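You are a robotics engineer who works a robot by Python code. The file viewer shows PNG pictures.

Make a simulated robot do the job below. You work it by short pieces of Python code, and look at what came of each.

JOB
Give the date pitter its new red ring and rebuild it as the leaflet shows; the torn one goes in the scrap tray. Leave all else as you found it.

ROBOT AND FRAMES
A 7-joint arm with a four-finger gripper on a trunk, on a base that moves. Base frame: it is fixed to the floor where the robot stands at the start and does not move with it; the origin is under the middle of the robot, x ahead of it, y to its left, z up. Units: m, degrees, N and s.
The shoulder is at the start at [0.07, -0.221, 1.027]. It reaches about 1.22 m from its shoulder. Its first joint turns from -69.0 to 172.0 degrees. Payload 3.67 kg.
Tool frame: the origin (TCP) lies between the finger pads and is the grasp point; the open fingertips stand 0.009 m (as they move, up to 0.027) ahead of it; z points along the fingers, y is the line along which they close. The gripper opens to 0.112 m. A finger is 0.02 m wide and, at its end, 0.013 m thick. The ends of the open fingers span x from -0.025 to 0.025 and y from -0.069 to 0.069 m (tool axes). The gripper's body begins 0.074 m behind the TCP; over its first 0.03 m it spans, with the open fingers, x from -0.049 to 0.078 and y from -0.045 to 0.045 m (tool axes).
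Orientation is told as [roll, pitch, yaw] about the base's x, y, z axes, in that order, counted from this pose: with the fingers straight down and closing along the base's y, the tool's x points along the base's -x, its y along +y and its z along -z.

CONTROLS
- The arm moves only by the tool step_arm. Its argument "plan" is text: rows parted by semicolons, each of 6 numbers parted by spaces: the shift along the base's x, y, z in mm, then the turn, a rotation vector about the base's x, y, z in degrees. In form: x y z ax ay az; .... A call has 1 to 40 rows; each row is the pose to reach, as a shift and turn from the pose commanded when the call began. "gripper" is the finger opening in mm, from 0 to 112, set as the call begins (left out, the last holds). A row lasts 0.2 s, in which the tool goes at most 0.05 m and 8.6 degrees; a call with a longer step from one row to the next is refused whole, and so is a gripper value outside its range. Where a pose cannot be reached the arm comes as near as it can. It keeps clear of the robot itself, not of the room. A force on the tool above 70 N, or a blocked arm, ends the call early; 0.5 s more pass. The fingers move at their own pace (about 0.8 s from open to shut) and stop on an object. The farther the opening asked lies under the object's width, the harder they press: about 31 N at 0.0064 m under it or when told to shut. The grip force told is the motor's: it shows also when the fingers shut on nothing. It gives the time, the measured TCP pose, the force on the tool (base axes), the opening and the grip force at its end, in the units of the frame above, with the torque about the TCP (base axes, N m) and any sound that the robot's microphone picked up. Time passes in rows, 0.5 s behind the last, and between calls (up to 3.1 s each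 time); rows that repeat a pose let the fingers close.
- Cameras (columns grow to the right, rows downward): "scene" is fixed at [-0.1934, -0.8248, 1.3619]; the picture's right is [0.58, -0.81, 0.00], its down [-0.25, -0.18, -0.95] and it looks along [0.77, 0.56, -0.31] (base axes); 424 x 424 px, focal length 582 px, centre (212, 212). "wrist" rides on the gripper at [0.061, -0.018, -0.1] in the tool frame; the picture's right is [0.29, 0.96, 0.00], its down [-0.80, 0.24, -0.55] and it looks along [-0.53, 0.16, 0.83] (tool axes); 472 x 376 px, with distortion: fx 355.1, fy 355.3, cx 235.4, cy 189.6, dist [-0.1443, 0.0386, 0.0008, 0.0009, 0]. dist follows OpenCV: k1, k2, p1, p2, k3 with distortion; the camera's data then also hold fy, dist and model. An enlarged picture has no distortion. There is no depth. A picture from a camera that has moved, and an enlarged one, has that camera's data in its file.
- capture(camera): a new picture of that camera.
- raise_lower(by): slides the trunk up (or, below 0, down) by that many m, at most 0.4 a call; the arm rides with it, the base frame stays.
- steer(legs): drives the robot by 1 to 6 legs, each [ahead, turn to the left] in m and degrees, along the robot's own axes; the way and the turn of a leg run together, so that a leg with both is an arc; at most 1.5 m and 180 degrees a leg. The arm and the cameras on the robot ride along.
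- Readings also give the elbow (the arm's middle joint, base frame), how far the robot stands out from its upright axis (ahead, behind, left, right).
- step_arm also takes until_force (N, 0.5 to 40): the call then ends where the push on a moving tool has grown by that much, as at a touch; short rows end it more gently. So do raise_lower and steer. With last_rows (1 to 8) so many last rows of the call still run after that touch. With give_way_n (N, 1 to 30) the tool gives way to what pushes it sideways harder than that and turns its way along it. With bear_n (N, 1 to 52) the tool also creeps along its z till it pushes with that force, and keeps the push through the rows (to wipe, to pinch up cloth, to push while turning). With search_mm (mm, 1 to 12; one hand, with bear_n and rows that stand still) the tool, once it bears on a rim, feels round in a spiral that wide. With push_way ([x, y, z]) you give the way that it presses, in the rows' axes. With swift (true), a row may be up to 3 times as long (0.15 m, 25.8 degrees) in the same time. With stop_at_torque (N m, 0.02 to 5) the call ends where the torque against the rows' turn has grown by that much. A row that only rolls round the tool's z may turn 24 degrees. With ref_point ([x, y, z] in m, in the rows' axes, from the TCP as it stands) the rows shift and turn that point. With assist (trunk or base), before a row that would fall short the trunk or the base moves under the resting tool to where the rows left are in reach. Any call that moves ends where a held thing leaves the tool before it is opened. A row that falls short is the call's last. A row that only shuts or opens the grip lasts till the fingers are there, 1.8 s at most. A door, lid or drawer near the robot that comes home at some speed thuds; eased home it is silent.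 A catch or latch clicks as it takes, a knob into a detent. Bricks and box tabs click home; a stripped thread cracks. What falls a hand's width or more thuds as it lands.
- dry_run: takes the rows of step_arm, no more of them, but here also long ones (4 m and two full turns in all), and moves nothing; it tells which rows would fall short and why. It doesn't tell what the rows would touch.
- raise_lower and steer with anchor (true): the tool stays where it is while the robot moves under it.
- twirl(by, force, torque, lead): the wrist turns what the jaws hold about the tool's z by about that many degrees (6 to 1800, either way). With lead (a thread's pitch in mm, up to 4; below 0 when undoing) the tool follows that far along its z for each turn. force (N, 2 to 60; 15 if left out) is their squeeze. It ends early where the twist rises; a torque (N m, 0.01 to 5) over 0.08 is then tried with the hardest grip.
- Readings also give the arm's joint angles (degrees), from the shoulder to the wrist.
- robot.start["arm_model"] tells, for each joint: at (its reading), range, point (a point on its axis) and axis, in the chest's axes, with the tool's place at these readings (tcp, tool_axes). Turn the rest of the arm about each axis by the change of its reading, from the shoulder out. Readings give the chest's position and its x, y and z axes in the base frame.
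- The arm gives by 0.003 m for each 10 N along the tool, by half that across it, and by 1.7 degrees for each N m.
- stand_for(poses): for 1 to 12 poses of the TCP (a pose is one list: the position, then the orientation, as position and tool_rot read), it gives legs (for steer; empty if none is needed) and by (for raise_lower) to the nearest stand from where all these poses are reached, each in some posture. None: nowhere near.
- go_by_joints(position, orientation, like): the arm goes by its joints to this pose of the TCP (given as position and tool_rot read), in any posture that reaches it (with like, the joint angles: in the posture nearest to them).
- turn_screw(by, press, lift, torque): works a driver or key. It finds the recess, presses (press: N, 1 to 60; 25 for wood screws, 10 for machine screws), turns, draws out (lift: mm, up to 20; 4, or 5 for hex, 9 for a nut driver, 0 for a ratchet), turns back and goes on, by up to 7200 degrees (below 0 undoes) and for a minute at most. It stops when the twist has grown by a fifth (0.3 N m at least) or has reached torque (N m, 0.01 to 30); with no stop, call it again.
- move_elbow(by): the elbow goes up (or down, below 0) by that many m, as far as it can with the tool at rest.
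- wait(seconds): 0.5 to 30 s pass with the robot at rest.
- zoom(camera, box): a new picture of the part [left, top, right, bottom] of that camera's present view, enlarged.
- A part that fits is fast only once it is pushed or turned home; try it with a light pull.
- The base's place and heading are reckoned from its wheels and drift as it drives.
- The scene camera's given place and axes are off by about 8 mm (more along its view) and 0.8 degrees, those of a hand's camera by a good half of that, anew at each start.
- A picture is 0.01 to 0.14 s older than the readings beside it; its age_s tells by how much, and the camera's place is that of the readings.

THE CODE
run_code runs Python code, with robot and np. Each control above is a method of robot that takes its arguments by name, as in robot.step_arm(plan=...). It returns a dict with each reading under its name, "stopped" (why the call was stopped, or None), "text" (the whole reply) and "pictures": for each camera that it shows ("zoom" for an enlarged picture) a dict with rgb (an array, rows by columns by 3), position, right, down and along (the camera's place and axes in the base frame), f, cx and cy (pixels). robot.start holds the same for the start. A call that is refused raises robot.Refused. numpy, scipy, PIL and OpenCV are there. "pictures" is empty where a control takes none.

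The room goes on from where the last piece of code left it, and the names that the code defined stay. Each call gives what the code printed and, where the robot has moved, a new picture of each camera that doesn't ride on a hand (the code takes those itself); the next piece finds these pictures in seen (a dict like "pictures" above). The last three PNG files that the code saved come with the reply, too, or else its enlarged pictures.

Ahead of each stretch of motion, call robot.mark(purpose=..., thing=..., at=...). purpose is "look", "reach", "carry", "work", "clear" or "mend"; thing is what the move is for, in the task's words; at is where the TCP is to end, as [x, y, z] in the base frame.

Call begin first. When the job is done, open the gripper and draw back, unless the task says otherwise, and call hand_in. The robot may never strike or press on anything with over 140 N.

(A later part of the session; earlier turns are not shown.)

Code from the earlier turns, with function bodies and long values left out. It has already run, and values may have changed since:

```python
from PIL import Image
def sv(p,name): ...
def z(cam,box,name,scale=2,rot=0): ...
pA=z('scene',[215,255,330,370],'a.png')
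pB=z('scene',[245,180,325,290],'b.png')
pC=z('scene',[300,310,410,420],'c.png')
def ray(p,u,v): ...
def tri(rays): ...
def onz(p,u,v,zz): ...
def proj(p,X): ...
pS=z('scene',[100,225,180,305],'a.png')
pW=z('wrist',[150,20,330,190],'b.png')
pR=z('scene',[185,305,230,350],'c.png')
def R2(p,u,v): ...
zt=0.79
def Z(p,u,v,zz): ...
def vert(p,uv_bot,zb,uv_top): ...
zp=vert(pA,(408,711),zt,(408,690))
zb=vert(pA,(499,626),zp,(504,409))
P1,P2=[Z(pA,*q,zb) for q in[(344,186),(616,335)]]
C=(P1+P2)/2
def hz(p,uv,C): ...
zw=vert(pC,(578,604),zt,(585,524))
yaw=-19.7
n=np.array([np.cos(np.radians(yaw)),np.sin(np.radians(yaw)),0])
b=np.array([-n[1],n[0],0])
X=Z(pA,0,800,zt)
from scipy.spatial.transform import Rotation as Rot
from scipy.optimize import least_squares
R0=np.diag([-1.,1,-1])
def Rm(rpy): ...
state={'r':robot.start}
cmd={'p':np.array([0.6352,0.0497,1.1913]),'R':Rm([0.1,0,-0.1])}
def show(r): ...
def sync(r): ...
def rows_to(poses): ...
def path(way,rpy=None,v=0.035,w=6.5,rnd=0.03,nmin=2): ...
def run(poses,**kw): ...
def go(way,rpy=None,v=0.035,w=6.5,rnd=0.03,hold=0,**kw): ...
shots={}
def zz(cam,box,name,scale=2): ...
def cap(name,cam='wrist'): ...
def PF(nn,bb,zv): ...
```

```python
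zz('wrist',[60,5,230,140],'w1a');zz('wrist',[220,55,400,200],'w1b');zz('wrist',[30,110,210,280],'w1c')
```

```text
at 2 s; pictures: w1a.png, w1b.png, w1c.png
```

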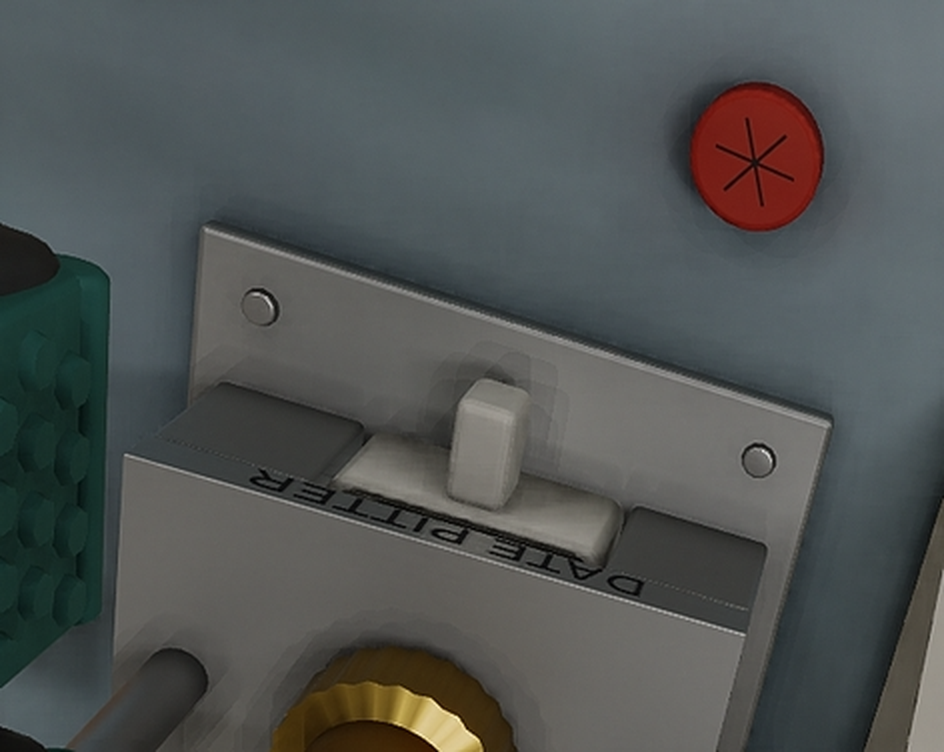

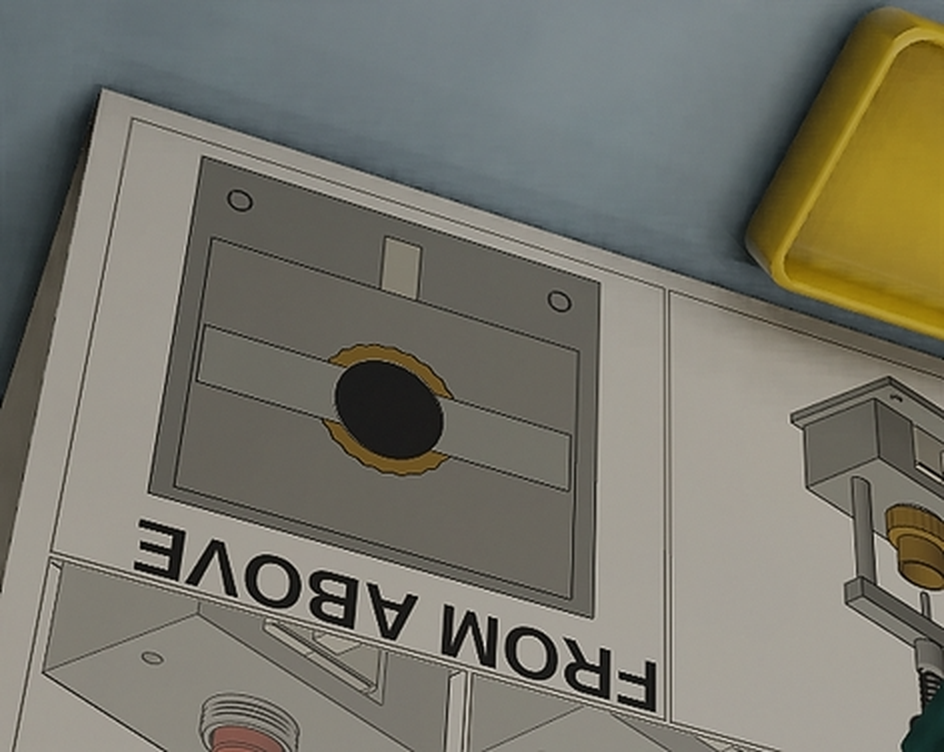

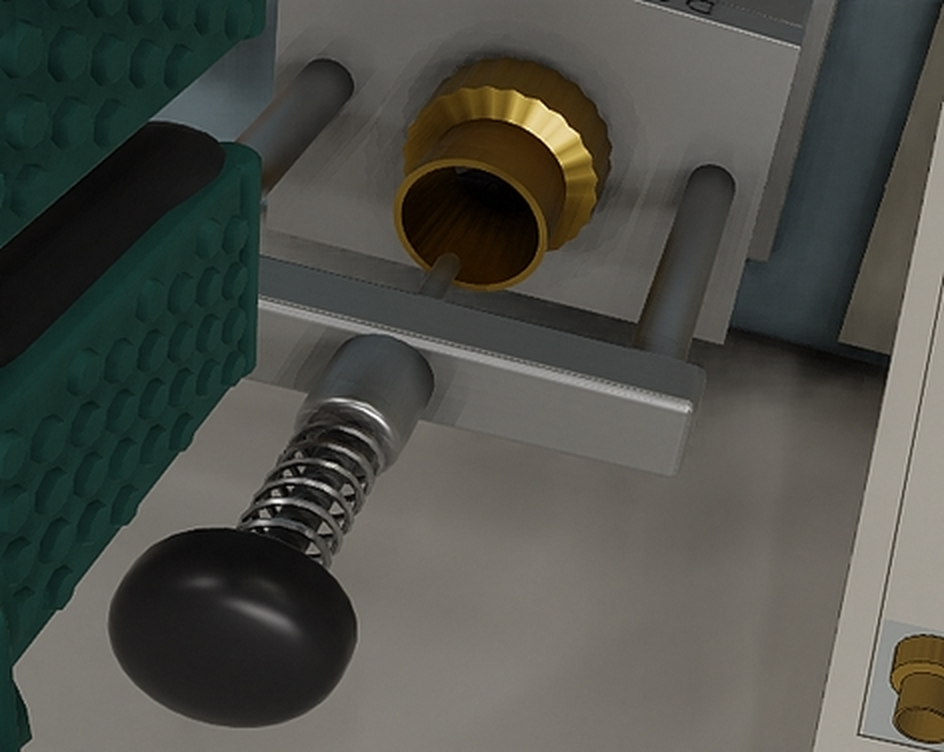

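```python
zz('scene',[140,55,240,155],'g1');zz('scene',[160,225,245,310],'s_leaf');zz('wrist',[0,0,472,376],'w1u')
```

```text
at 2 s; pictures: g1.png, s_leaf.png, w1u.png
```

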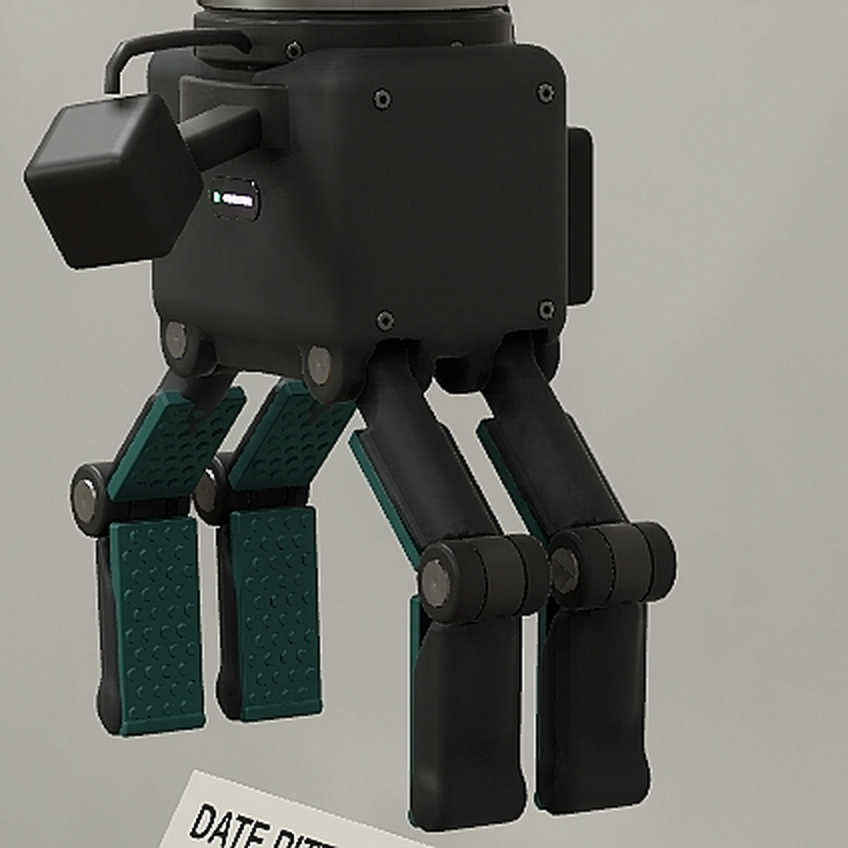

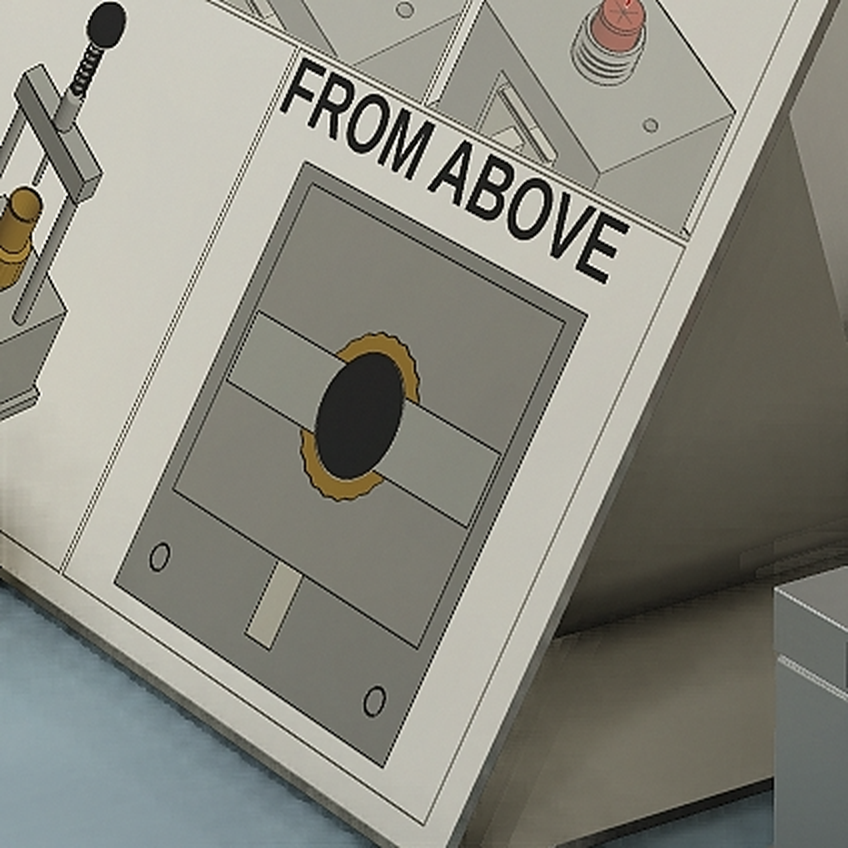

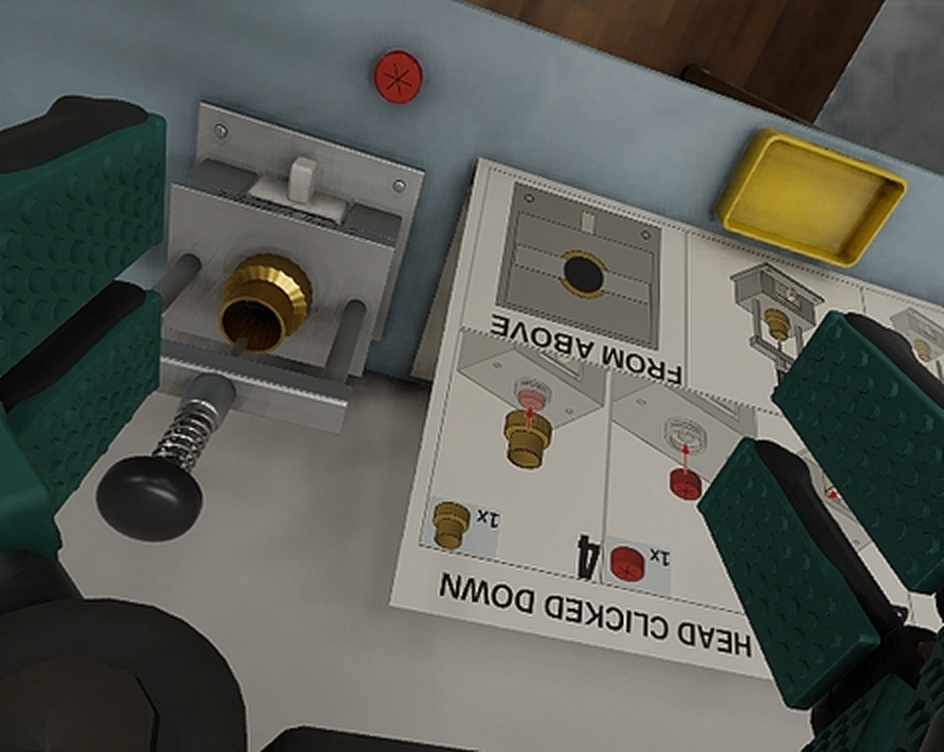

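```python
zz('wrist',[0,40,200,200],'fL');zz('wrist',[330,140,472,275],'fR')
for k in('fL','fR'):
    p=shots[k];Rt=Rm(p['rot']).as_matrix()@R0
    print(k,[ (proj(p,p['tcp']+Rt@np.array([x,0.056*(1 if k=='fR' else -1),0.009]))*2).round() for x in(.025,.005,-.005,-.025)])
for k in('g0','g1'):
    p=shots[k];Rt=Rm(p['rot']).as_matrix()@R0
    print(k,[ (proj(p,p['tcp']+Rt@np.array([x,0.056,0.009]))*2).round() for x in(.025,.005,-.005,-.025)])
```

```text
fL [array([417., 112.]), array([404., 379.]), array([399., 494.]), array([389., 696.])]
fR [array([497.,  72.]), array([340., 313.]), array([271., 419.]), array([148., 609.])]
g0 [array([257., 697.]), array([327., 686.]), array([361., 681.]), array([429., 670.])]
g1 [array([197., 699.]), array([277., 689.]), array([316., 684.]), array([393., 675.])]
at 2 s; pictures: fL.png, fR.png
```

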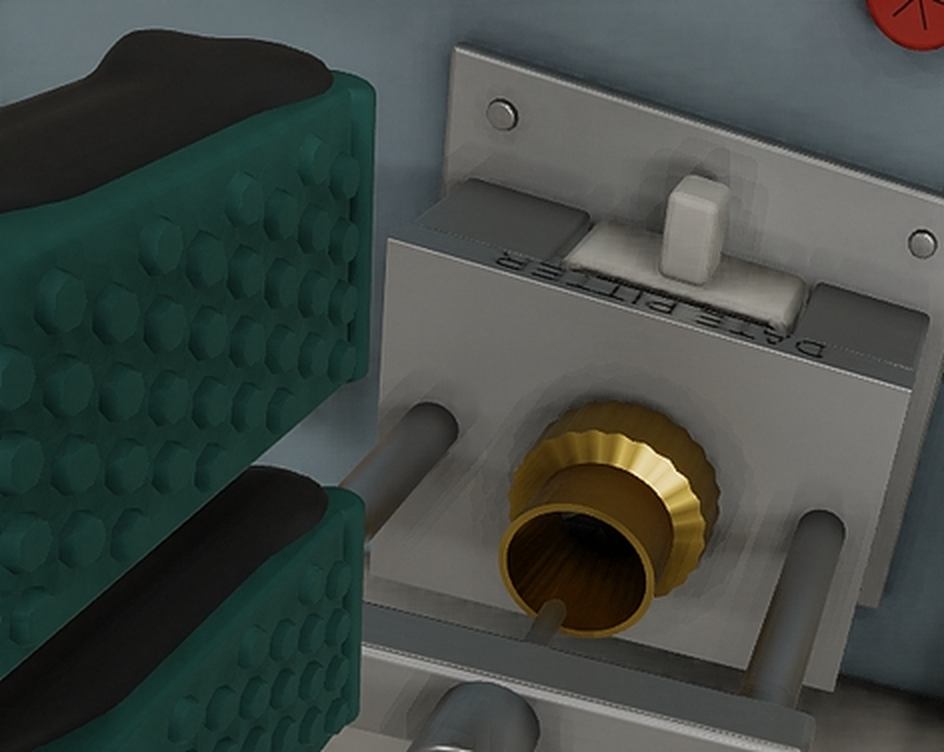

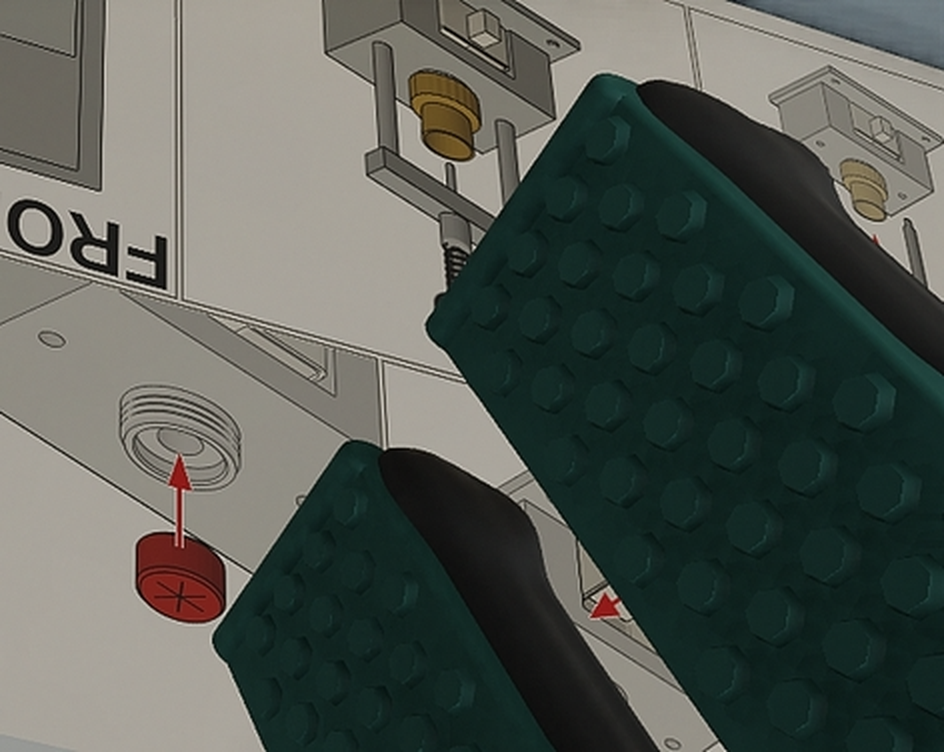

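```python
for k,p in dict(pA=pA,pB=pB,pC=pC,pR=pR,pS=pS).items(): shots[k]=dict(p,cam='scene',tcp=None,rot=None)
shots['pW']=dict(pW,cam='wrist',tcp=shots['w0']['tcp'],rot=shots['w0']['rot'])
obs={ # static points: name -> list of (shot,u,v) in 2x pixels
'ring':[('pR',430,385),('w1a',755,162)],
'boltL':[('pA',121,443),('w1a',759,461),('fL',922,243)],
'boltR':[('pA',412,635),('w1a',259,307),('fL',502,115)],
'bodyFL':[('pA',167,212),('w1a',745,634),('w1c',801,47)],
'bodyFR':[('pA',504,409),('w1a',125,455),('fL',388,239)],
'cuptop':[('pA',481,66),('pB',387,648),('w1c',470,224),('fL',577,571)],
'l1':[('s_leaf',114,582),('w1b',601,283)],'l2':[('s_leaf',384,767),('w1b',202,156),('w0',121,51)],'l3':[('s_leaf',588,316),('w1b',148,492)],'l4':[('s_leaf',306,161),('w1b',593,617),('w0',202,258)],
'c1':[('s_leaf',160,557),('w1b',559,301),('w0',255,156)],'c2':[('s_leaf',374,702),('w1b',240,200),('w0',131,71)],
'div':[('pS',703,607),('pW',57,252),('w1b',668,289),('s_leaf',63,573)],
'lbolt':[('pS',569,451),('pW',231,408),('w1b',896,398),('fR',552,43)],
'leafc':[('pS',167,268),('pW',686,669)],'frame':[('pS',193,255),('pW',666,672)],
'leafr':[('w0',92,12),('w1b',102,88),('pR',355,140)],
'leaftr':[('w1u',389,605),],
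}
del obs['leaftr']
obs['leaftl']=[('w0',468,717),('g1',194,770)]
gobs={'s1':[('g0',460,88),('g1',382,99)],'s2':[('g0',597,82),('g1',546,92)],'s3':[('g0',474,303),('g1',385,320)],'s4':[('g0',608,292),('g1',546,309)],
'j1':[('g0',218,338),('g1',176,341)],'j2':[('g0',404,349),('g1',319,366)]}
tipobs=[('fL',376,88,.025,-1),('fL',368,378,.005,-1),('fL',364,497,-.005,-1),('fL',359,718,-.025,-1),('fR',596,73,.025,1),('fR',425,328,.005,1),('fR',346,441,-.005,1),('fR',211,643,-.025,1),
('g0',158,743,.025,1),('g0',235,734,.005,1),('g0',265,726,-.005,1),('g0',338,717,-.025,1),('g1',124,736,.025,1),('g1',205,728,.005,1),('g1',243,720,-.005,1),('g1',323,713,-.025,1)]
cal={'s':np.zeros(6),'w':np.zeros(6)}
def Rtool(p): return Rm(p['rot']).as_matrix()@R0
def corr(p,cs=None,cw=None):
    cs=cal['s'] if cs is None else cs;cw=cal['w'] if cw is None else cw
    q=dict(p);A=np.array([p['right'],p['down'],p['along']]).T
    if p['cam']=='scene':
        q['position']=p['position']+cs[:3];A=Rot.from_rotvec(cs[3:]).as_matrix()@A
    else:
        Rt=Rtool(p);q['position']=p['position']+Rt@cw[:3];A=Rot.from_rotvec(Rt@cw[3:]).as_matrix()@A
    q['right'],q['down'],q['along']=A.T
    return q
def bundle(verbose=True):
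    names=list(obs);gn=list(gobs)
    X0=[tri([R2(corr(shots[s]),u,v) for s,u,v in obs[k]])[0] for k in names]
    G0=[]
    for k in gn:
        rs=[]
        for s,u,v in gobs[k]:
            o,d=R2(corr(shots[s]),u,v);Rt=Rtool(shots[s]);rs.append((Rt.T@(o-shots[s]['tcp']),Rt.T@d))
        G0.append(tri(rs)[0])
    used=sorted({s for k in obs for s,_,_ in obs[k]}|{s for k in gobs for s,_,_ in gobs[k]}|{t[0] for t in tipobs})
    poses=sorted({tuple(shots[s]['tcp']) for s in used if shots[s]['tcp'] is not None})
    x0=np.r_[cal['s'],cal['w'],0.009,0.056,1.0,np.ravel(X0),np.ravel(G0),np.zeros(6*len(poses))]
    def f(x,rep=False):
        cs,cw=x[:6],x[6:12];tz,ty,sx=x[12:15];X=x[15:15+3*len(names)].reshape(-1,3);G=x[15+3*len(names):15+3*len(names)+3*len(gn)].reshape(-1,3);D=x[15+3*len(names)+3*len(gn):].reshape(-1,6)
        Q={};T={}
        for s in used:
            p=shots[s];q=corr(p,cs,cw)
            if p['tcp'] is not None:
                d=D[poses.index(tuple(p['tcp']))];dR=Rot.from_rotvec(d[3:]).as_matrix();T[s]=(p['tcp']+d[:3],dR@Rtool(p))
                if p['cam']=='wrist':
                    q['position']=T[s][0]+dR@(q['position']-p['tcp'])
                    for a in('right','down','along'):q[a]=dR@q[a]
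            Q[s]=q
        res=[];lab=[]
        for k,Xk in zip(names,X):
            for s,u,v in obs[k]: res.append((proj(Q[s],Xk)*2-[u,v])/1.5);lab.append((k,s))
        for k,Gk in zip(gn,G):
            for s,u,v in gobs[k]: res.append((proj(Q[s],T[s][0]+T[s][1]@Gk)*2-[u,v])/1.5);lab.append((k,s))
        for s,u,v,xx,sg in tipobs: res.append((proj(Q[s],T[s][0]+T[s][1]@np.array([xx*sx,sg*ty,tz]))*2-[u,v])/4);lab.append(('tip',s))
        if rep:return lab,res,X,G,D
        return np.r_[np.ravel(res),cs[:3]/0.008,cs[3:]/0.014,cw[:3]/0.004,cw[3:]/0.008,(tz-0.009)/0.001,(ty-0.056)/0.001,(sx-1)/0.02,D[:,:3].ravel()/0.0004,D[:,3:].ravel()/0.0015]
    s=least_squares(f,x0,x_scale=0.001,loss='soft_l1',f_scale=2);x=s.x
    cal['s'],cal['w']=x[:6],x[6:12];lab,res,X,G,D=f(x,True)
    sd=np.sqrt(np.diag(np.linalg.inv(s.jac.T@s.jac)))
    print('scene',(x[:3]*1e3).round(1),np.degrees(x[3:6]).round(2),'wrist',(x[6:9]*1e3).round(1),np.degrees(x[9:12]).round(2),x[12:15].round(4),'cost',s.cost)
    print('sd',(sd[:15]*1e3).round(1))
    print('big',[(l,r.round(1)) for l,r in zip(lab,res) if np.abs(r).max()>2])
    print('D',(D*1e3).round(1))
    pts=dict(zip(names,X))
    if verbose:
        for i,k in enumerate(names):print(k,pts[k].round(4),(sd[15+3*i:18+3*i]*1e3).round(1))
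        print(dict(zip(gn,G.round(4))))
    return pts
pts=bundle()
```

```text
scene [11.8  2.9  3.2] [ 0.33  0.05 -0.63] wrist [-3.1  0.4  6. ] [0.21 0.09 0.64] [0.0087 0.0569 1.0091] cost 292.2185941509954
sd [4.4 2.8 3.8 2.4 4.5 2.5 0.7 0.5 1.3 3.2 4.5 2.2 1.  0.4 9.1]
big [(('lbolt', 'w1b'), array([2.7, 1.3])), (('lbolt', 'fR'), array([-85.3, -55.3]))]
D [[ 0.3 -0.1 -0.   0.8 -0.1  0.1]
 [-0.3  0.1 -0.  -0.7  0.1 -1.1]]
ring [ 0.6191 -0.2458  0.8195] [1.7 1.2 2. ]
boltL [ 0.688  -0.2542  0.8138] [1.9 1.3 2.1]
boltR [ 0.644  -0.369   0.8148] [1.9 1.6 2.1]
bodyFL [ 0.7103 -0.2541  0.8734] [1.7 1.2 1.9]
bodyFR [ 0.661  -0.3834  0.8739] [1.7 1.5 1.9]
cuptop [ 0.7316 -0.3362  0.9279] [1.6 1.3 1.8]
l1 [ 0.7278 -0.0696  0.8191] [2.  1.4 2.1]
l2 [ 0.6882 -0.1731  0.8197] [1.9 1.3 2. ]
l3 [ 0.7368 -0.1909  0.9077] [1.7 1.1 1.8]
l4 [ 0.7759 -0.0881  0.9076] [1.8 1.2 1.8]
c1 [ 0.7287 -0.0823  0.828 ] [2.  1.3 2. ]
c2 [ 0.6971 -0.1642  0.8284] [1.9 1.2 2. ]
div [ 0.7329 -0.0505  0.8144] [2.  1.3 2. ]
lbolt [0.7635 0.0121 0.8243] [2.1 1.4 2.1]
leafc [0.8214 0.1911 0.8082] [2.6 2.  2.4]
frame [0.8222 0.1828 0.8132] [2.6 1.9 2.4]
leafr [ 0.6731 -0.1974  0.8092] [1.9 1.3 2. ]
leaftl [0.9646 0.1416 1.0637] [3.  2.  2.1]
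{'s1': array([ 0.0161, -0.0376, -0.1289]), 's2': array([-0.0221, -0.0375, -0.1286]), 's3': array([ 0.0172, -0.0388, -0.0873]), 's4': array([-0.021 , -0.0383, -0.0868]), 'j1': array([ 0.0238,  0.0306, -0.0776]), 'j2': array([ 0.024 , -0.025 , -0.0779])}
at 2 s; pictures: none, as the robot has not moved
```

```python
obs['lbolt']=obs['lbolt'][:3]
pts=bundle(False)
C=pts['cuptop'].copy();d=pts['bodyFL']-pts['bodyFR'];print(C,np.degrees(np.arctan2(-d[0],d[1])),np.linalg.norm(d));d=pts['boltL']-pts['boltR'];print(np.degrees(np.arctan2(-d[0],d[1])),np.linalg.norm(d))
yaw=-20.9
n=np.array([np.cos(np.radians(yaw)),np.sin(np.radians(yaw)),0]);b=np.array([-n[1],n[0],0])
for nm,uv in[('pin',(390,586)),('bartop',(397,395)),('bushtop',(400,308)),('knobmid',(407,85)),('knobtop',(408,50))]:print(nm,hz(corr(shots['pB']),uv,C))
go([PF(-0.02,0.008,1.135)],[0,0,yaw],gripper=70)
zz('wrist',[0,0,472,376],'w2u');zz('wrist',[130,0,330,160],'w2a');zz('scene',[225,95,335,205],'g2')
```

```text
scene [12.9  2.7  4.8] [ 0.35  0.18 -0.6 ] wrist [-3.2 -0.   6.2] [0.05 0.1  0.56] [0.0088 0.0568 1.0072] cost 14.727335845849456
sd [4.5 2.7 3.8 2.4 4.5 2.5 0.7 0.5 1.3 3.  4.5 2.1 1.  0.4 9. ]
big []
D [[ 0.2 -0.1  0.   1.1 -0.2 -0. ]
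 [-0.3  0.1 -0.  -0.9  0.1 -0.9]]
[ 0.73223186 -0.33548025  0.92726551] -20.85487421425483 0.13845252936435873
-20.947732996663337 0.12294802340869107
pin (array([ 0.7324, -0.3358,  0.9438]), np.float64(0.000246))
bartop (array([ 0.7325, -0.3359,  0.9938]), np.float64(0.000243))
bushtop (array([ 0.7325, -0.336 ,  1.0162]), np.float64(0.000241))
knobmid (array([ 0.7325, -0.336 ,  1.0721]), np.float64(0.000238))
knobtop (array([ 0.7325, -0.3359,  1.0808]), np.float64(0.000237))
{'t': 4.2, 'position': [0.7144, -0.3228, 1.1342], 'tool_rot': [-0.2, 0.0, -20.6], 'ft_force': [-0.5, 0.1, 0.6], 'moment': [-0.01, -0.02, 0.0], 'opening': 0.0695, 'grasp_force': 0.1, 'stopped': None}
   ['joint angles: [160.9, 25.1, 14.6, 94.9, -29.5, -73.2, 36.6]', "joints allow a turn about the tool's z of: [180.0, -230.0]"]
at 4 s; pictures: scene, w2u.png, w2a.png, g2.png
```

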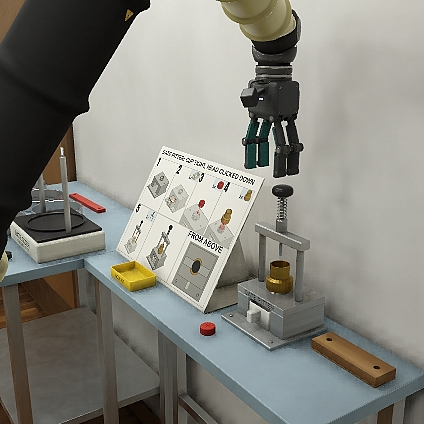

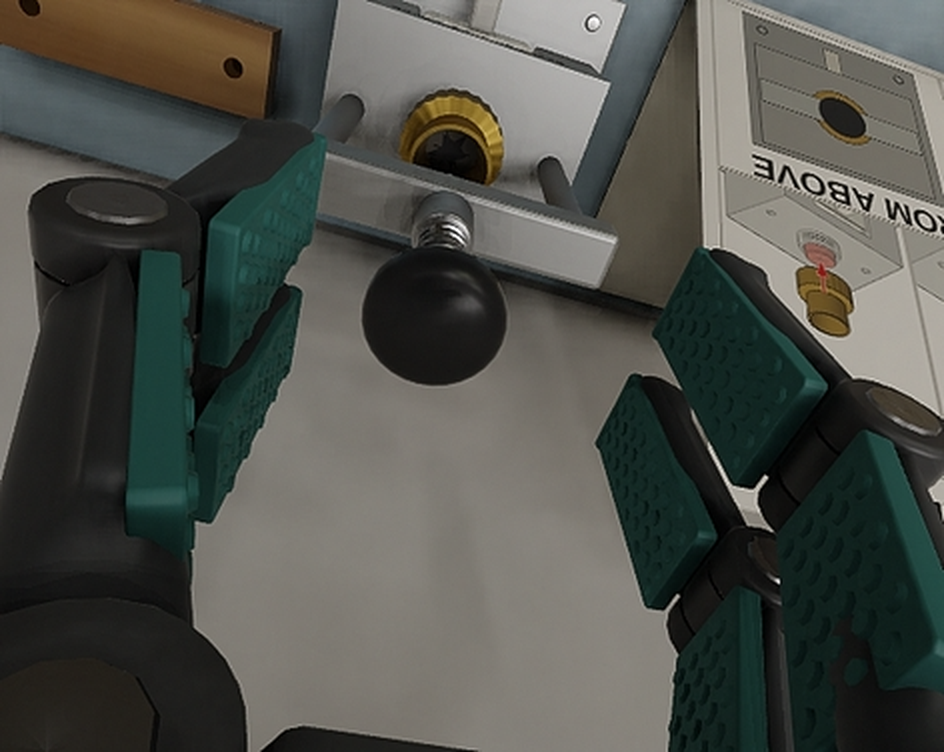

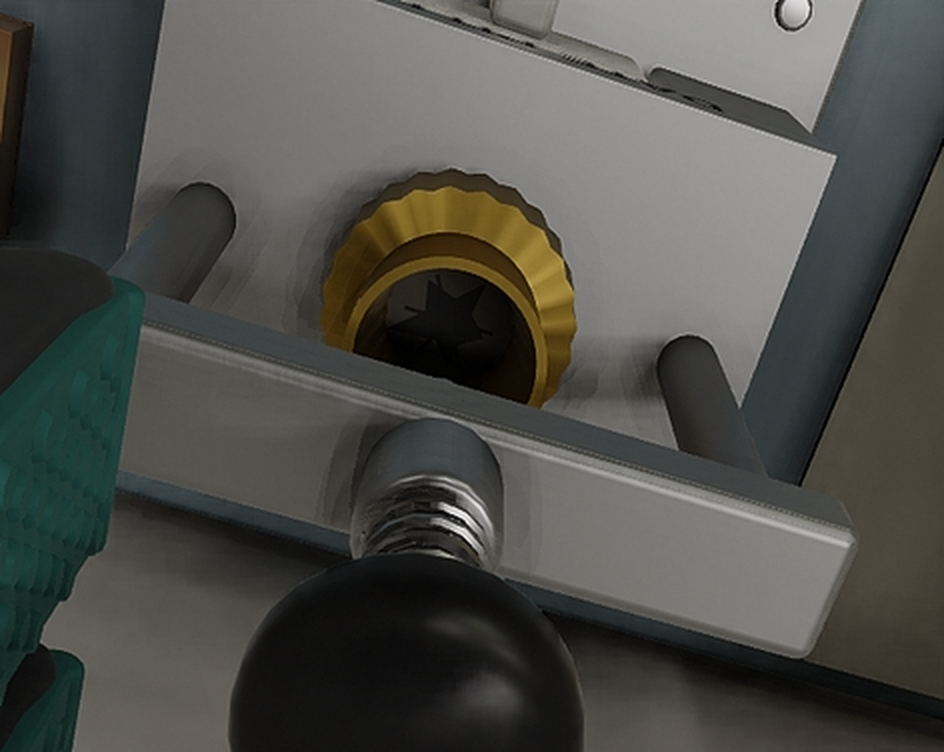

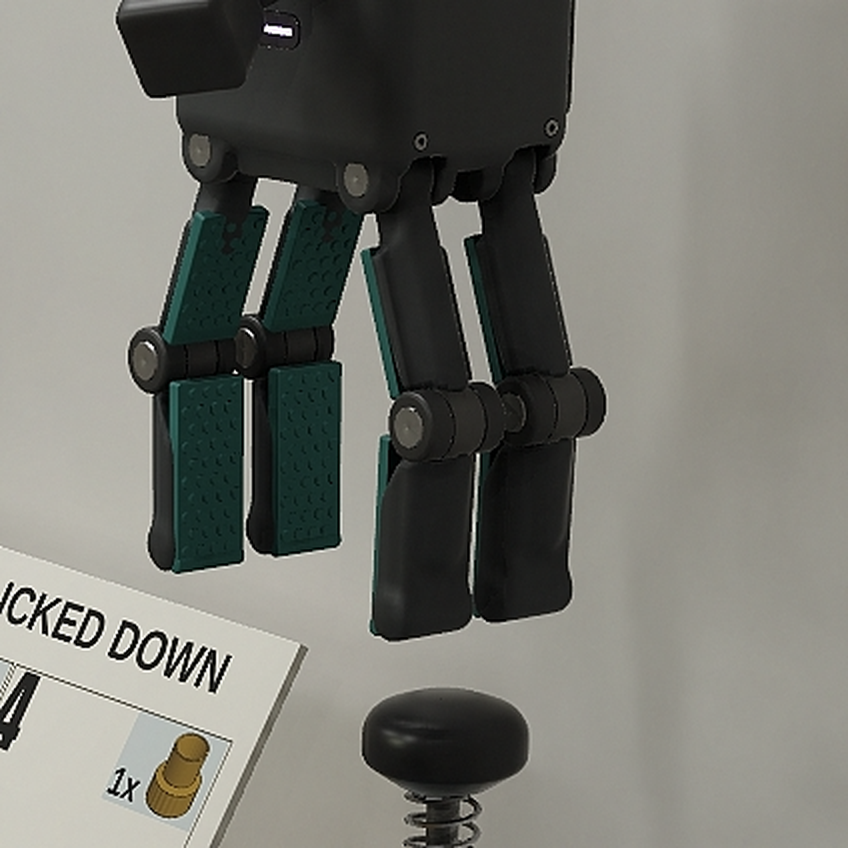

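```python
zz('wrist',[0,0,150,100],'w2h');zz('wrist',[340,0,472,110],'w2l');zz('wrist',[170,100,270,200],'w2k')
```

```text
at 4 s; pictures: w2h.png, w2l.png, w2k.png
```

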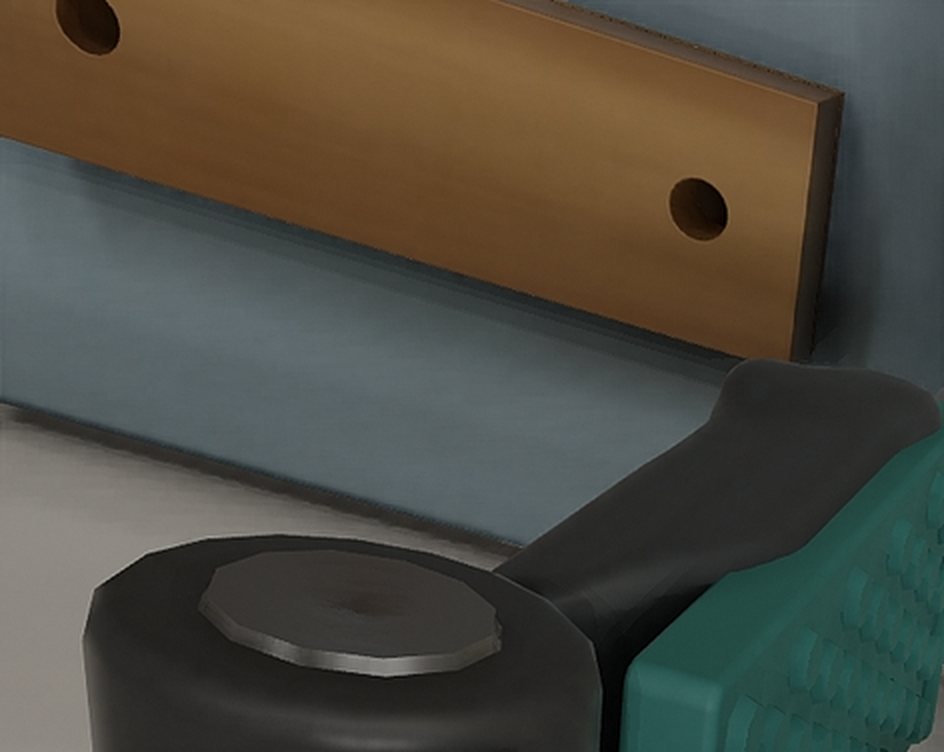

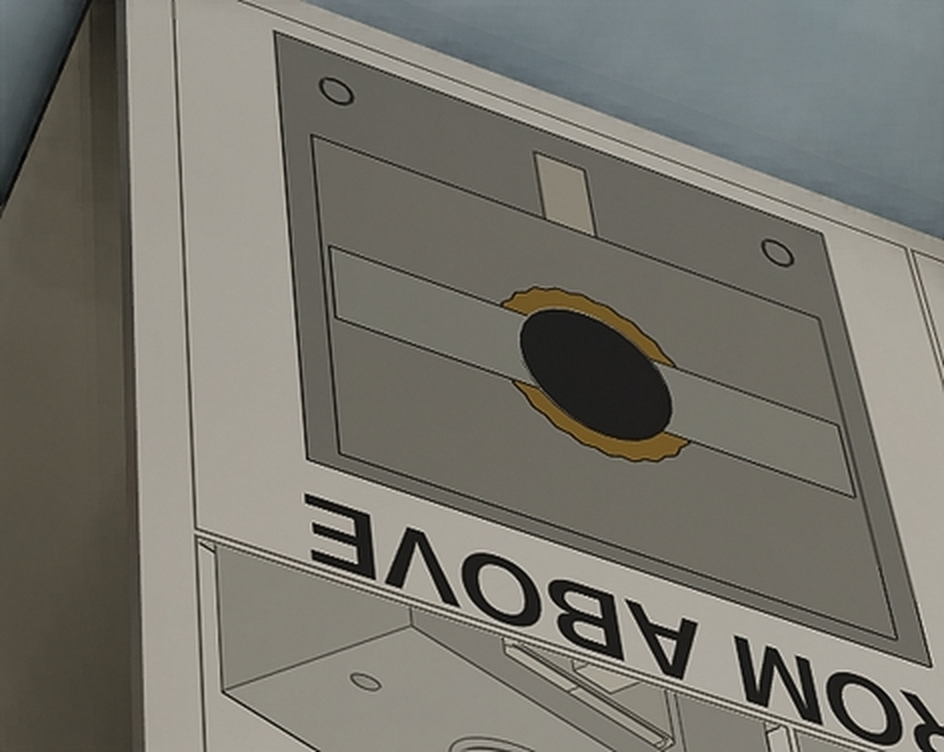

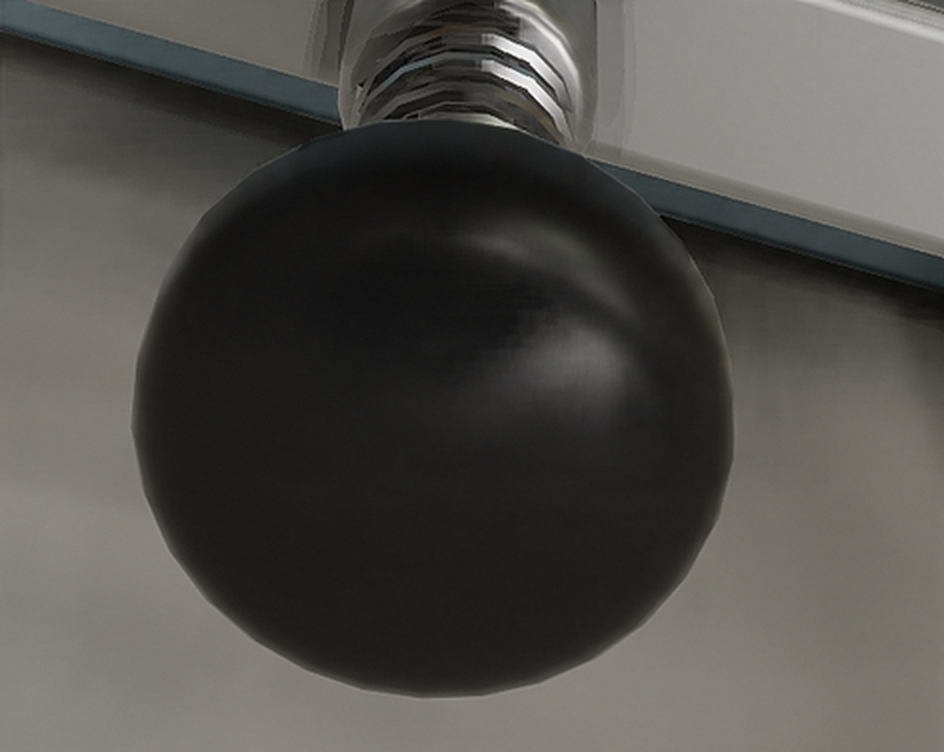

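```python
obs['l1'].append(('w2l',824,234));obs['l2'].append(('w2l',274,31));obs['l3'].append(('w2l',307,459));obs['l4'].append(('w2l',931,666))
obs['c1'].append(('w2l',778,253));obs['c2'].append(('w2l',336,91))
obs['boltL'].append(('w2a',793,11));obs['bodyFL'].append(('w2a',837,156))
obs['h1']=[('pC',226,228),('w2h',698,209)];obs['h2']=[('pC',591,443),('w2h',87,23)];obs['hc']=[('pC',91,224),('w2h',818,103)]
obs['knob']=[('pB',407,85),('g2',446,742),('w2k',433,410),('w1c',233,627)]
gobs['s3'].append(('g2',421,141));gobs['s4'].append(('g2',551,127));gobs['j1'].append(('g2',199,150));gobs['j2'].append(('g2',356,180))
pts=bundle()
d=pts['h1']-pts['h2'];print(np.degrees(np.arctan2(-d[0],d[1])),np.linalg.norm(d),(pts['h1']+pts['h2'])/2)
d=pts['bodyFL']-pts['bodyFR'];print(np.degrees(np.arctan2(-d[0],d[1])),np.linalg.norm(d));d=pts['boltL']-pts['boltR'];print(np.degrees(np.arctan2(-d[0],d[1])),np.linalg.norm(d))
zb=(pts['bodyFL'][2]+pts['bodyFR'][2])/2
for s,uvs in[('pA',[(344,186),(616,335)]),('w2a',[(203,215),(687,366)]),('fL',[(432,428),(821,535)])]:
    P=[Z(corr(shots[s]),*q,zb) for q in uvs];d=P[0]-P[1];print(s,np.round(P,4),np.mean(P,0).round(4),np.linalg.norm(d),np.degrees(np.arctan(-d[0]/d[1])))
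```

```text
scene [10.1 -1.2  2.3] [ 0.31 -0.09 -0.5 ] wrist [-3.  -0.4  6.8] [-0.09 -0.19  0.44] [0.0087 0.0567 1.0054] cost 25.65848985492068
sd [2.6 1.8 3.3 1.6 3.3 2.  0.5 0.4 1.2 2.3 3.3 1.6 1.  0.3 7.8]
big [(('tip', 'g0'), array([2.5, 0. ])), (('tip', 'g0'), array([ 2.3, -0.1]))]
D [[ 0.6 -0.  -0.1  1.4 -0.6  0.9]
 [-0.2  0.1  0.1 -0.4  0.3 -0. ]
 [-0.4 -0.1 -0.  -1.3  0.1 -0.7]]
ring [ 0.6226 -0.2448  0.8168] [1.3 0.7 1.4]
boltL [ 0.6921 -0.2531  0.8111] [1.3 0.7 1.5]
boltR [ 0.6482 -0.3683  0.812 ] [1.3 0.8 1.5]
bodyFL [ 0.7139 -0.2529  0.8715] [1.2 0.6 1.4]
bodyFR [ 0.6648 -0.3829  0.8716] [1.2 0.7 1.4]
cuptop [ 0.7352 -0.3355  0.9265] [1.  0.6 1.4]
l1 [ 0.7315 -0.0671  0.8166] [1.4 0.9 1.5]
l2 [ 0.6918 -0.1714  0.8173] [1.3 0.7 1.5]
l3 [ 0.7401 -0.1895  0.9062] [1.1 0.6 1.4]
l4 [ 0.7794 -0.0859  0.906 ] [1.2 0.8 1.4]
c1 [ 0.7323 -0.0799  0.8258] [1.3 0.9 1.5]
c2 [ 0.7007 -0.1625  0.826 ] [1.3 0.7 1.5]
div [ 0.7363 -0.0481  0.8122] [1.4 0.9 1.5]
lbolt [0.7664 0.0143 0.8224] [1.5 1.  1.6]
leafc [0.8249 0.1951 0.806 ] [1.9 1.5 1.9]
frame [0.8256 0.1868 0.811 ] [1.9 1.5 1.9]
leafr [ 0.6768 -0.1958  0.8066] [1.3 0.8 1.5]
leaftl [0.9672 0.1446 1.0638] [2.4 1.7 1.8]
h1 [ 0.6982 -0.4605  0.822 ] [1.4 0.9 1.6]
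h2 [ 0.6595 -0.5629  0.8225] [1.5 1.  1.6]
hc [ 0.6824 -0.4333  0.8215] [1.4 0.8 1.5]
knob [ 0.7352 -0.3354  1.0718] [0.6 0.4 1.2]
{'s1': array([ 0.0136, -0.0334, -0.1292]), 's2': array([-0.0251, -0.0331, -0.129 ]), 's3': array([ 0.0146, -0.0346, -0.0871]), 's4': array([-0.0242, -0.0337, -0.0868]), 'j1': array([ 0.0212,  0.0356, -0.0774]), 'j2': array([ 0.0217, -0.021 , -0.0777])}
-20.72561397717971 0.10951710304049604 [ 0.6788455  -0.51170743  0.82222569]
-20.681838905165044 0.13893659246426787
-20.86185014484934 0.1233113778987767
pA [[ 0.7557 -0.2838  0.8716]
 [ 0.7169 -0.3868  0.8716]] [ 0.7363 -0.3353  0.8716] 0.11009685960118487 -20.660235719247897
w2a [[ 0.7159 -0.3866  0.8716]
 [ 0.7553 -0.284   0.8716]] [ 0.7356 -0.3353  0.8716] 0.10989053809302439 -20.98535148013937
fL [[ 0.7164 -0.3882  0.8716]
 [ 0.7558 -0.2853  0.8716]] [ 0.7361 -0.3368  0.8716] 0.11021168524937112 -20.974675558922264
at 4 s; pictures: none, as the robot has not moved
```

```python
C=np.array([0.7354,-0.3354,0]);yaw=-20.8
n=np.array([np.cos(np.radians(yaw)),np.sin(np.radians(yaw)),0]);b=np.array([-n[1],n[0],0])
robot.mark(purpose='reach',thing='head of the date pitter',at=list(PF(0,0,1.074)))
go([PF(0,0,1.112),PF(0,0,1.074)],[0,0,yaw],v=0.02,gripper=58)
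zz('scene',[235,140,335,240],'g3');zz('wrist',[0,0,472,376],'w3u')
```

```text
{'t': 5.8, 'position': [0.7329, -0.3334, 1.0723], 'tool_rot': [-0.2, 0.0, -20.6], 'ft_force': [-0.3, -0.8, 0.0], 'moment': [-0.01, -0.01, -0.01], 'opening': 0.0573, 'grasp_force': 0.1, 'stopped': None}
   ['joint angles: [156.8, 25.7, 13.3, 96.1, -31.2, -67.8, 36.4]', "joints allow a turn about the tool's z of: [180.0, -230.0]"]
at 6 s; pictures: scene, g3.png, w3u.png
```

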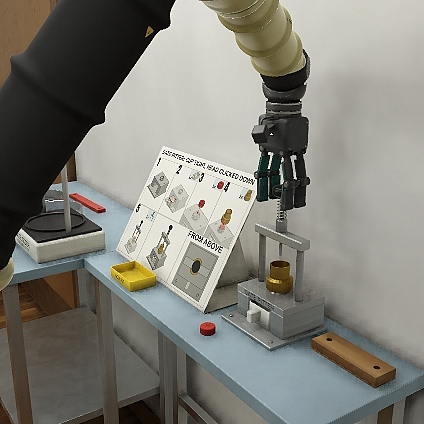

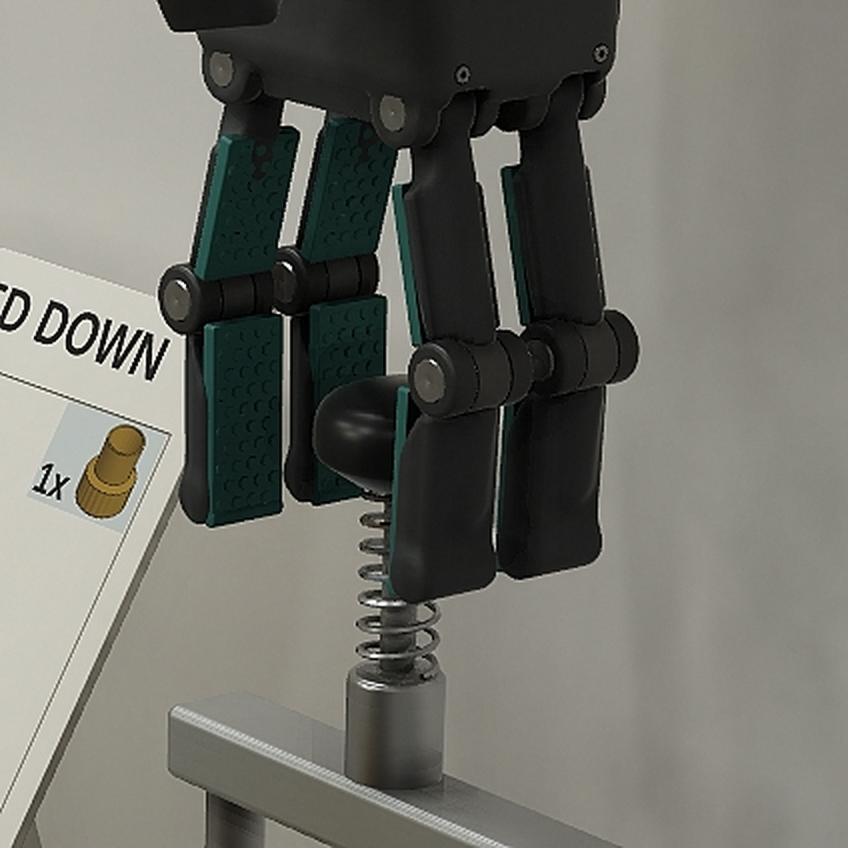

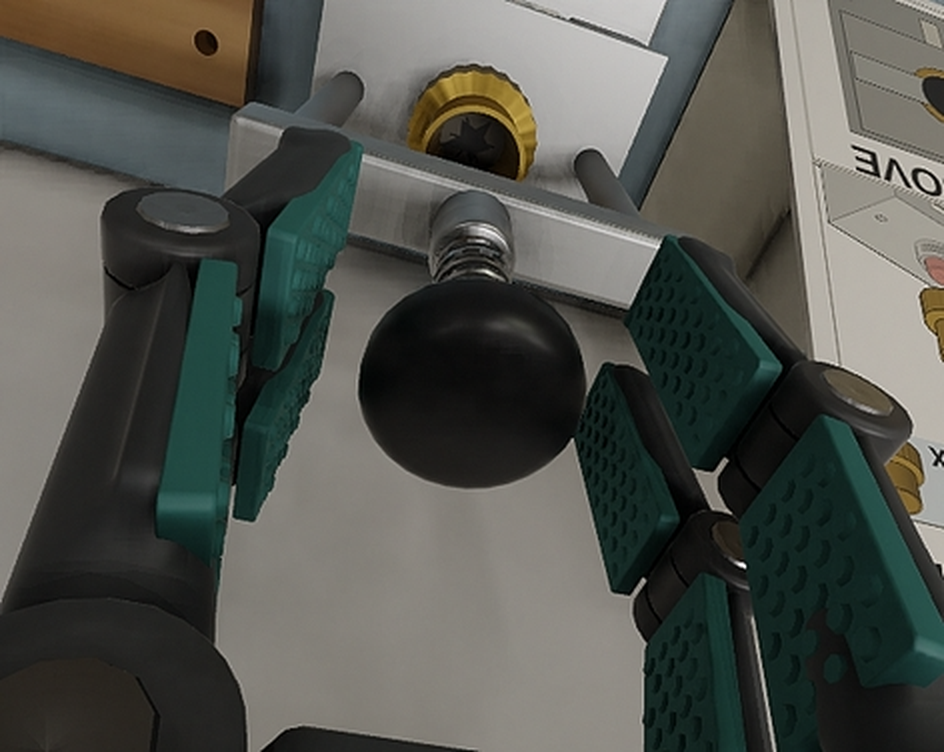

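```python
print(state['r']['text'])
gobs['s3'].append(('g3',462,75));gobs['s4'].append(('g3',600,53));gobs['j1'].append(('g3',219,69));gobs['j2'].append(('g3',391,113))
obs['knob'].append(('w3u',472,383));obs['bodyFL'].append(('w3u',668,57));obs['h1'].append(('w3u',206,43))
import inspect
pts=bundle(False);print(pts['knob'],pts['cuptop'])
p=corr(shots['w3u']);print(proj(p,pts['knob'])*2,proj(p,p['tcp'])*2,proj(p,pts['bodyFL'])*2,proj(p,pts['h1'])*2)
```

```text
t: 5.8
position: [0.7329, -0.3334, 1.0723]
tool_rot: [-0.2, 0.0, -20.6]
ft_force: [-0.3, -0.8, 0.0]
moment: [-0.01, -0.01, -0.01]
opening: 0.0573
grasp_force: 0.1
joint angles: [156.8, 25.7, 13.3, 96.1, -31.2, -67.8, 36.4]
elbow: [0.2855, -0.4365, 1.4449]
joints allow a turn about the tool's z of: [180.0, -230.0]
trunk travel left (down, up): [-0.475, 0.365]
robot x, y, heading: [-0.0032, 0.0017, 0.0]
stands out: [0.791, 0.28, 0.3, 0.527]
chest position: [-0.0, -0.0011, 1.0266]
chest axes: [[1.0, 0.0, 0.0], [0.0, 1.0, 0.0002], [0.0, -0.0002, 1.0]]
scene [10.2  0.5  3.3] [ 0.27 -0.04 -0.56] wrist [-3.  -0.   6.3] [ 0.06 -0.05  0.55] [0.0087 0.0568 1.0073] cost 36.27011220989956
sd [2.4 1.7 3.1 1.5 2.9 2.  0.5 0.3 1.2 2.2 2.8 1.5 1.  0.3 7.7]
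big [(('knob', 'w3u'), array([0.8, 2.9])), (('tip', 'g0'), array([2.1, 0.1]))]
D [[ 0.7 -0.2  0.   1.6 -0.4  0.8]
 [-0.2  0.2 -0.  -0.4  0.  -0.2]
 [-1.2 -0.2  0.3 -1.6 -0.7 -0.9]
 [ 0.3  0.3 -0.3  0.2  0.9 -0.1]]
[ 0.73415863 -0.33565188  1.07211405] [ 0.73379839 -0.33596157  0.92718097]
[475.20265002 387.82127643] [487.59342571 381.67300342] [670.01333754  56.56541641] [205.53883574  41.80956638]
at 6 s; pictures: none, as the robot has not moved
```

```python
p=corr(shots['w3u']);K1=Z(p,472,383,1.0721);print('knob rel',K1-p['tcp'],(K1-p['tcp'])@n,(K1-p['tcp'])@b)
o,d=R2(p,472,383);o2,d2=R2(corr(shots['g3']),397,437);X,e=tri([(o,d),(o2,d2)]);print(X,e,(X-p['tcp'])@n,(X-p['tcp'])@b)
dl=X-p['tcp'];dl[2]=0.001
r=run([(cmd['p']+dl,cmd['R'])]*3,gripper=0)
zz('scene',[235,140,335,240],'g4');zz('wrist',[0,0,472,376],'w4u')
```

```text
knob rel [ 0.00022182 -0.00273831 -0.0002    ] 0.0011797545203904262 -0.00248107000929546
[ 0.73255906 -0.33556455  1.07205459] [np.float64(0.0007460941494676458), np.float64(0.0007460941494676531)] 0.0004499320214870859 -0.002144545768778335
{'t': 6.6, 'position': [0.7315, -0.3351, 1.0737], 'tool_rot': [0.2, 0.0, -20.5], 'ft_force': [2.3, 2.5, 0.2], 'moment': [0.09, -0.06, 0.02], 'opening': 0.0388, 'grasp_force': 31.3, 'stopped': None}
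   ['mean force: [1.42, 2.5, -0.13]', 'joint angles: [157.0, 26.0, 13.2, 96.1, -31.2, -67.8, 36.2]', "joints allow a turn about the tool's z of: [180.0, -230.0]"]
at 7 s; pictures: scene, g4.png, w4u.png
```

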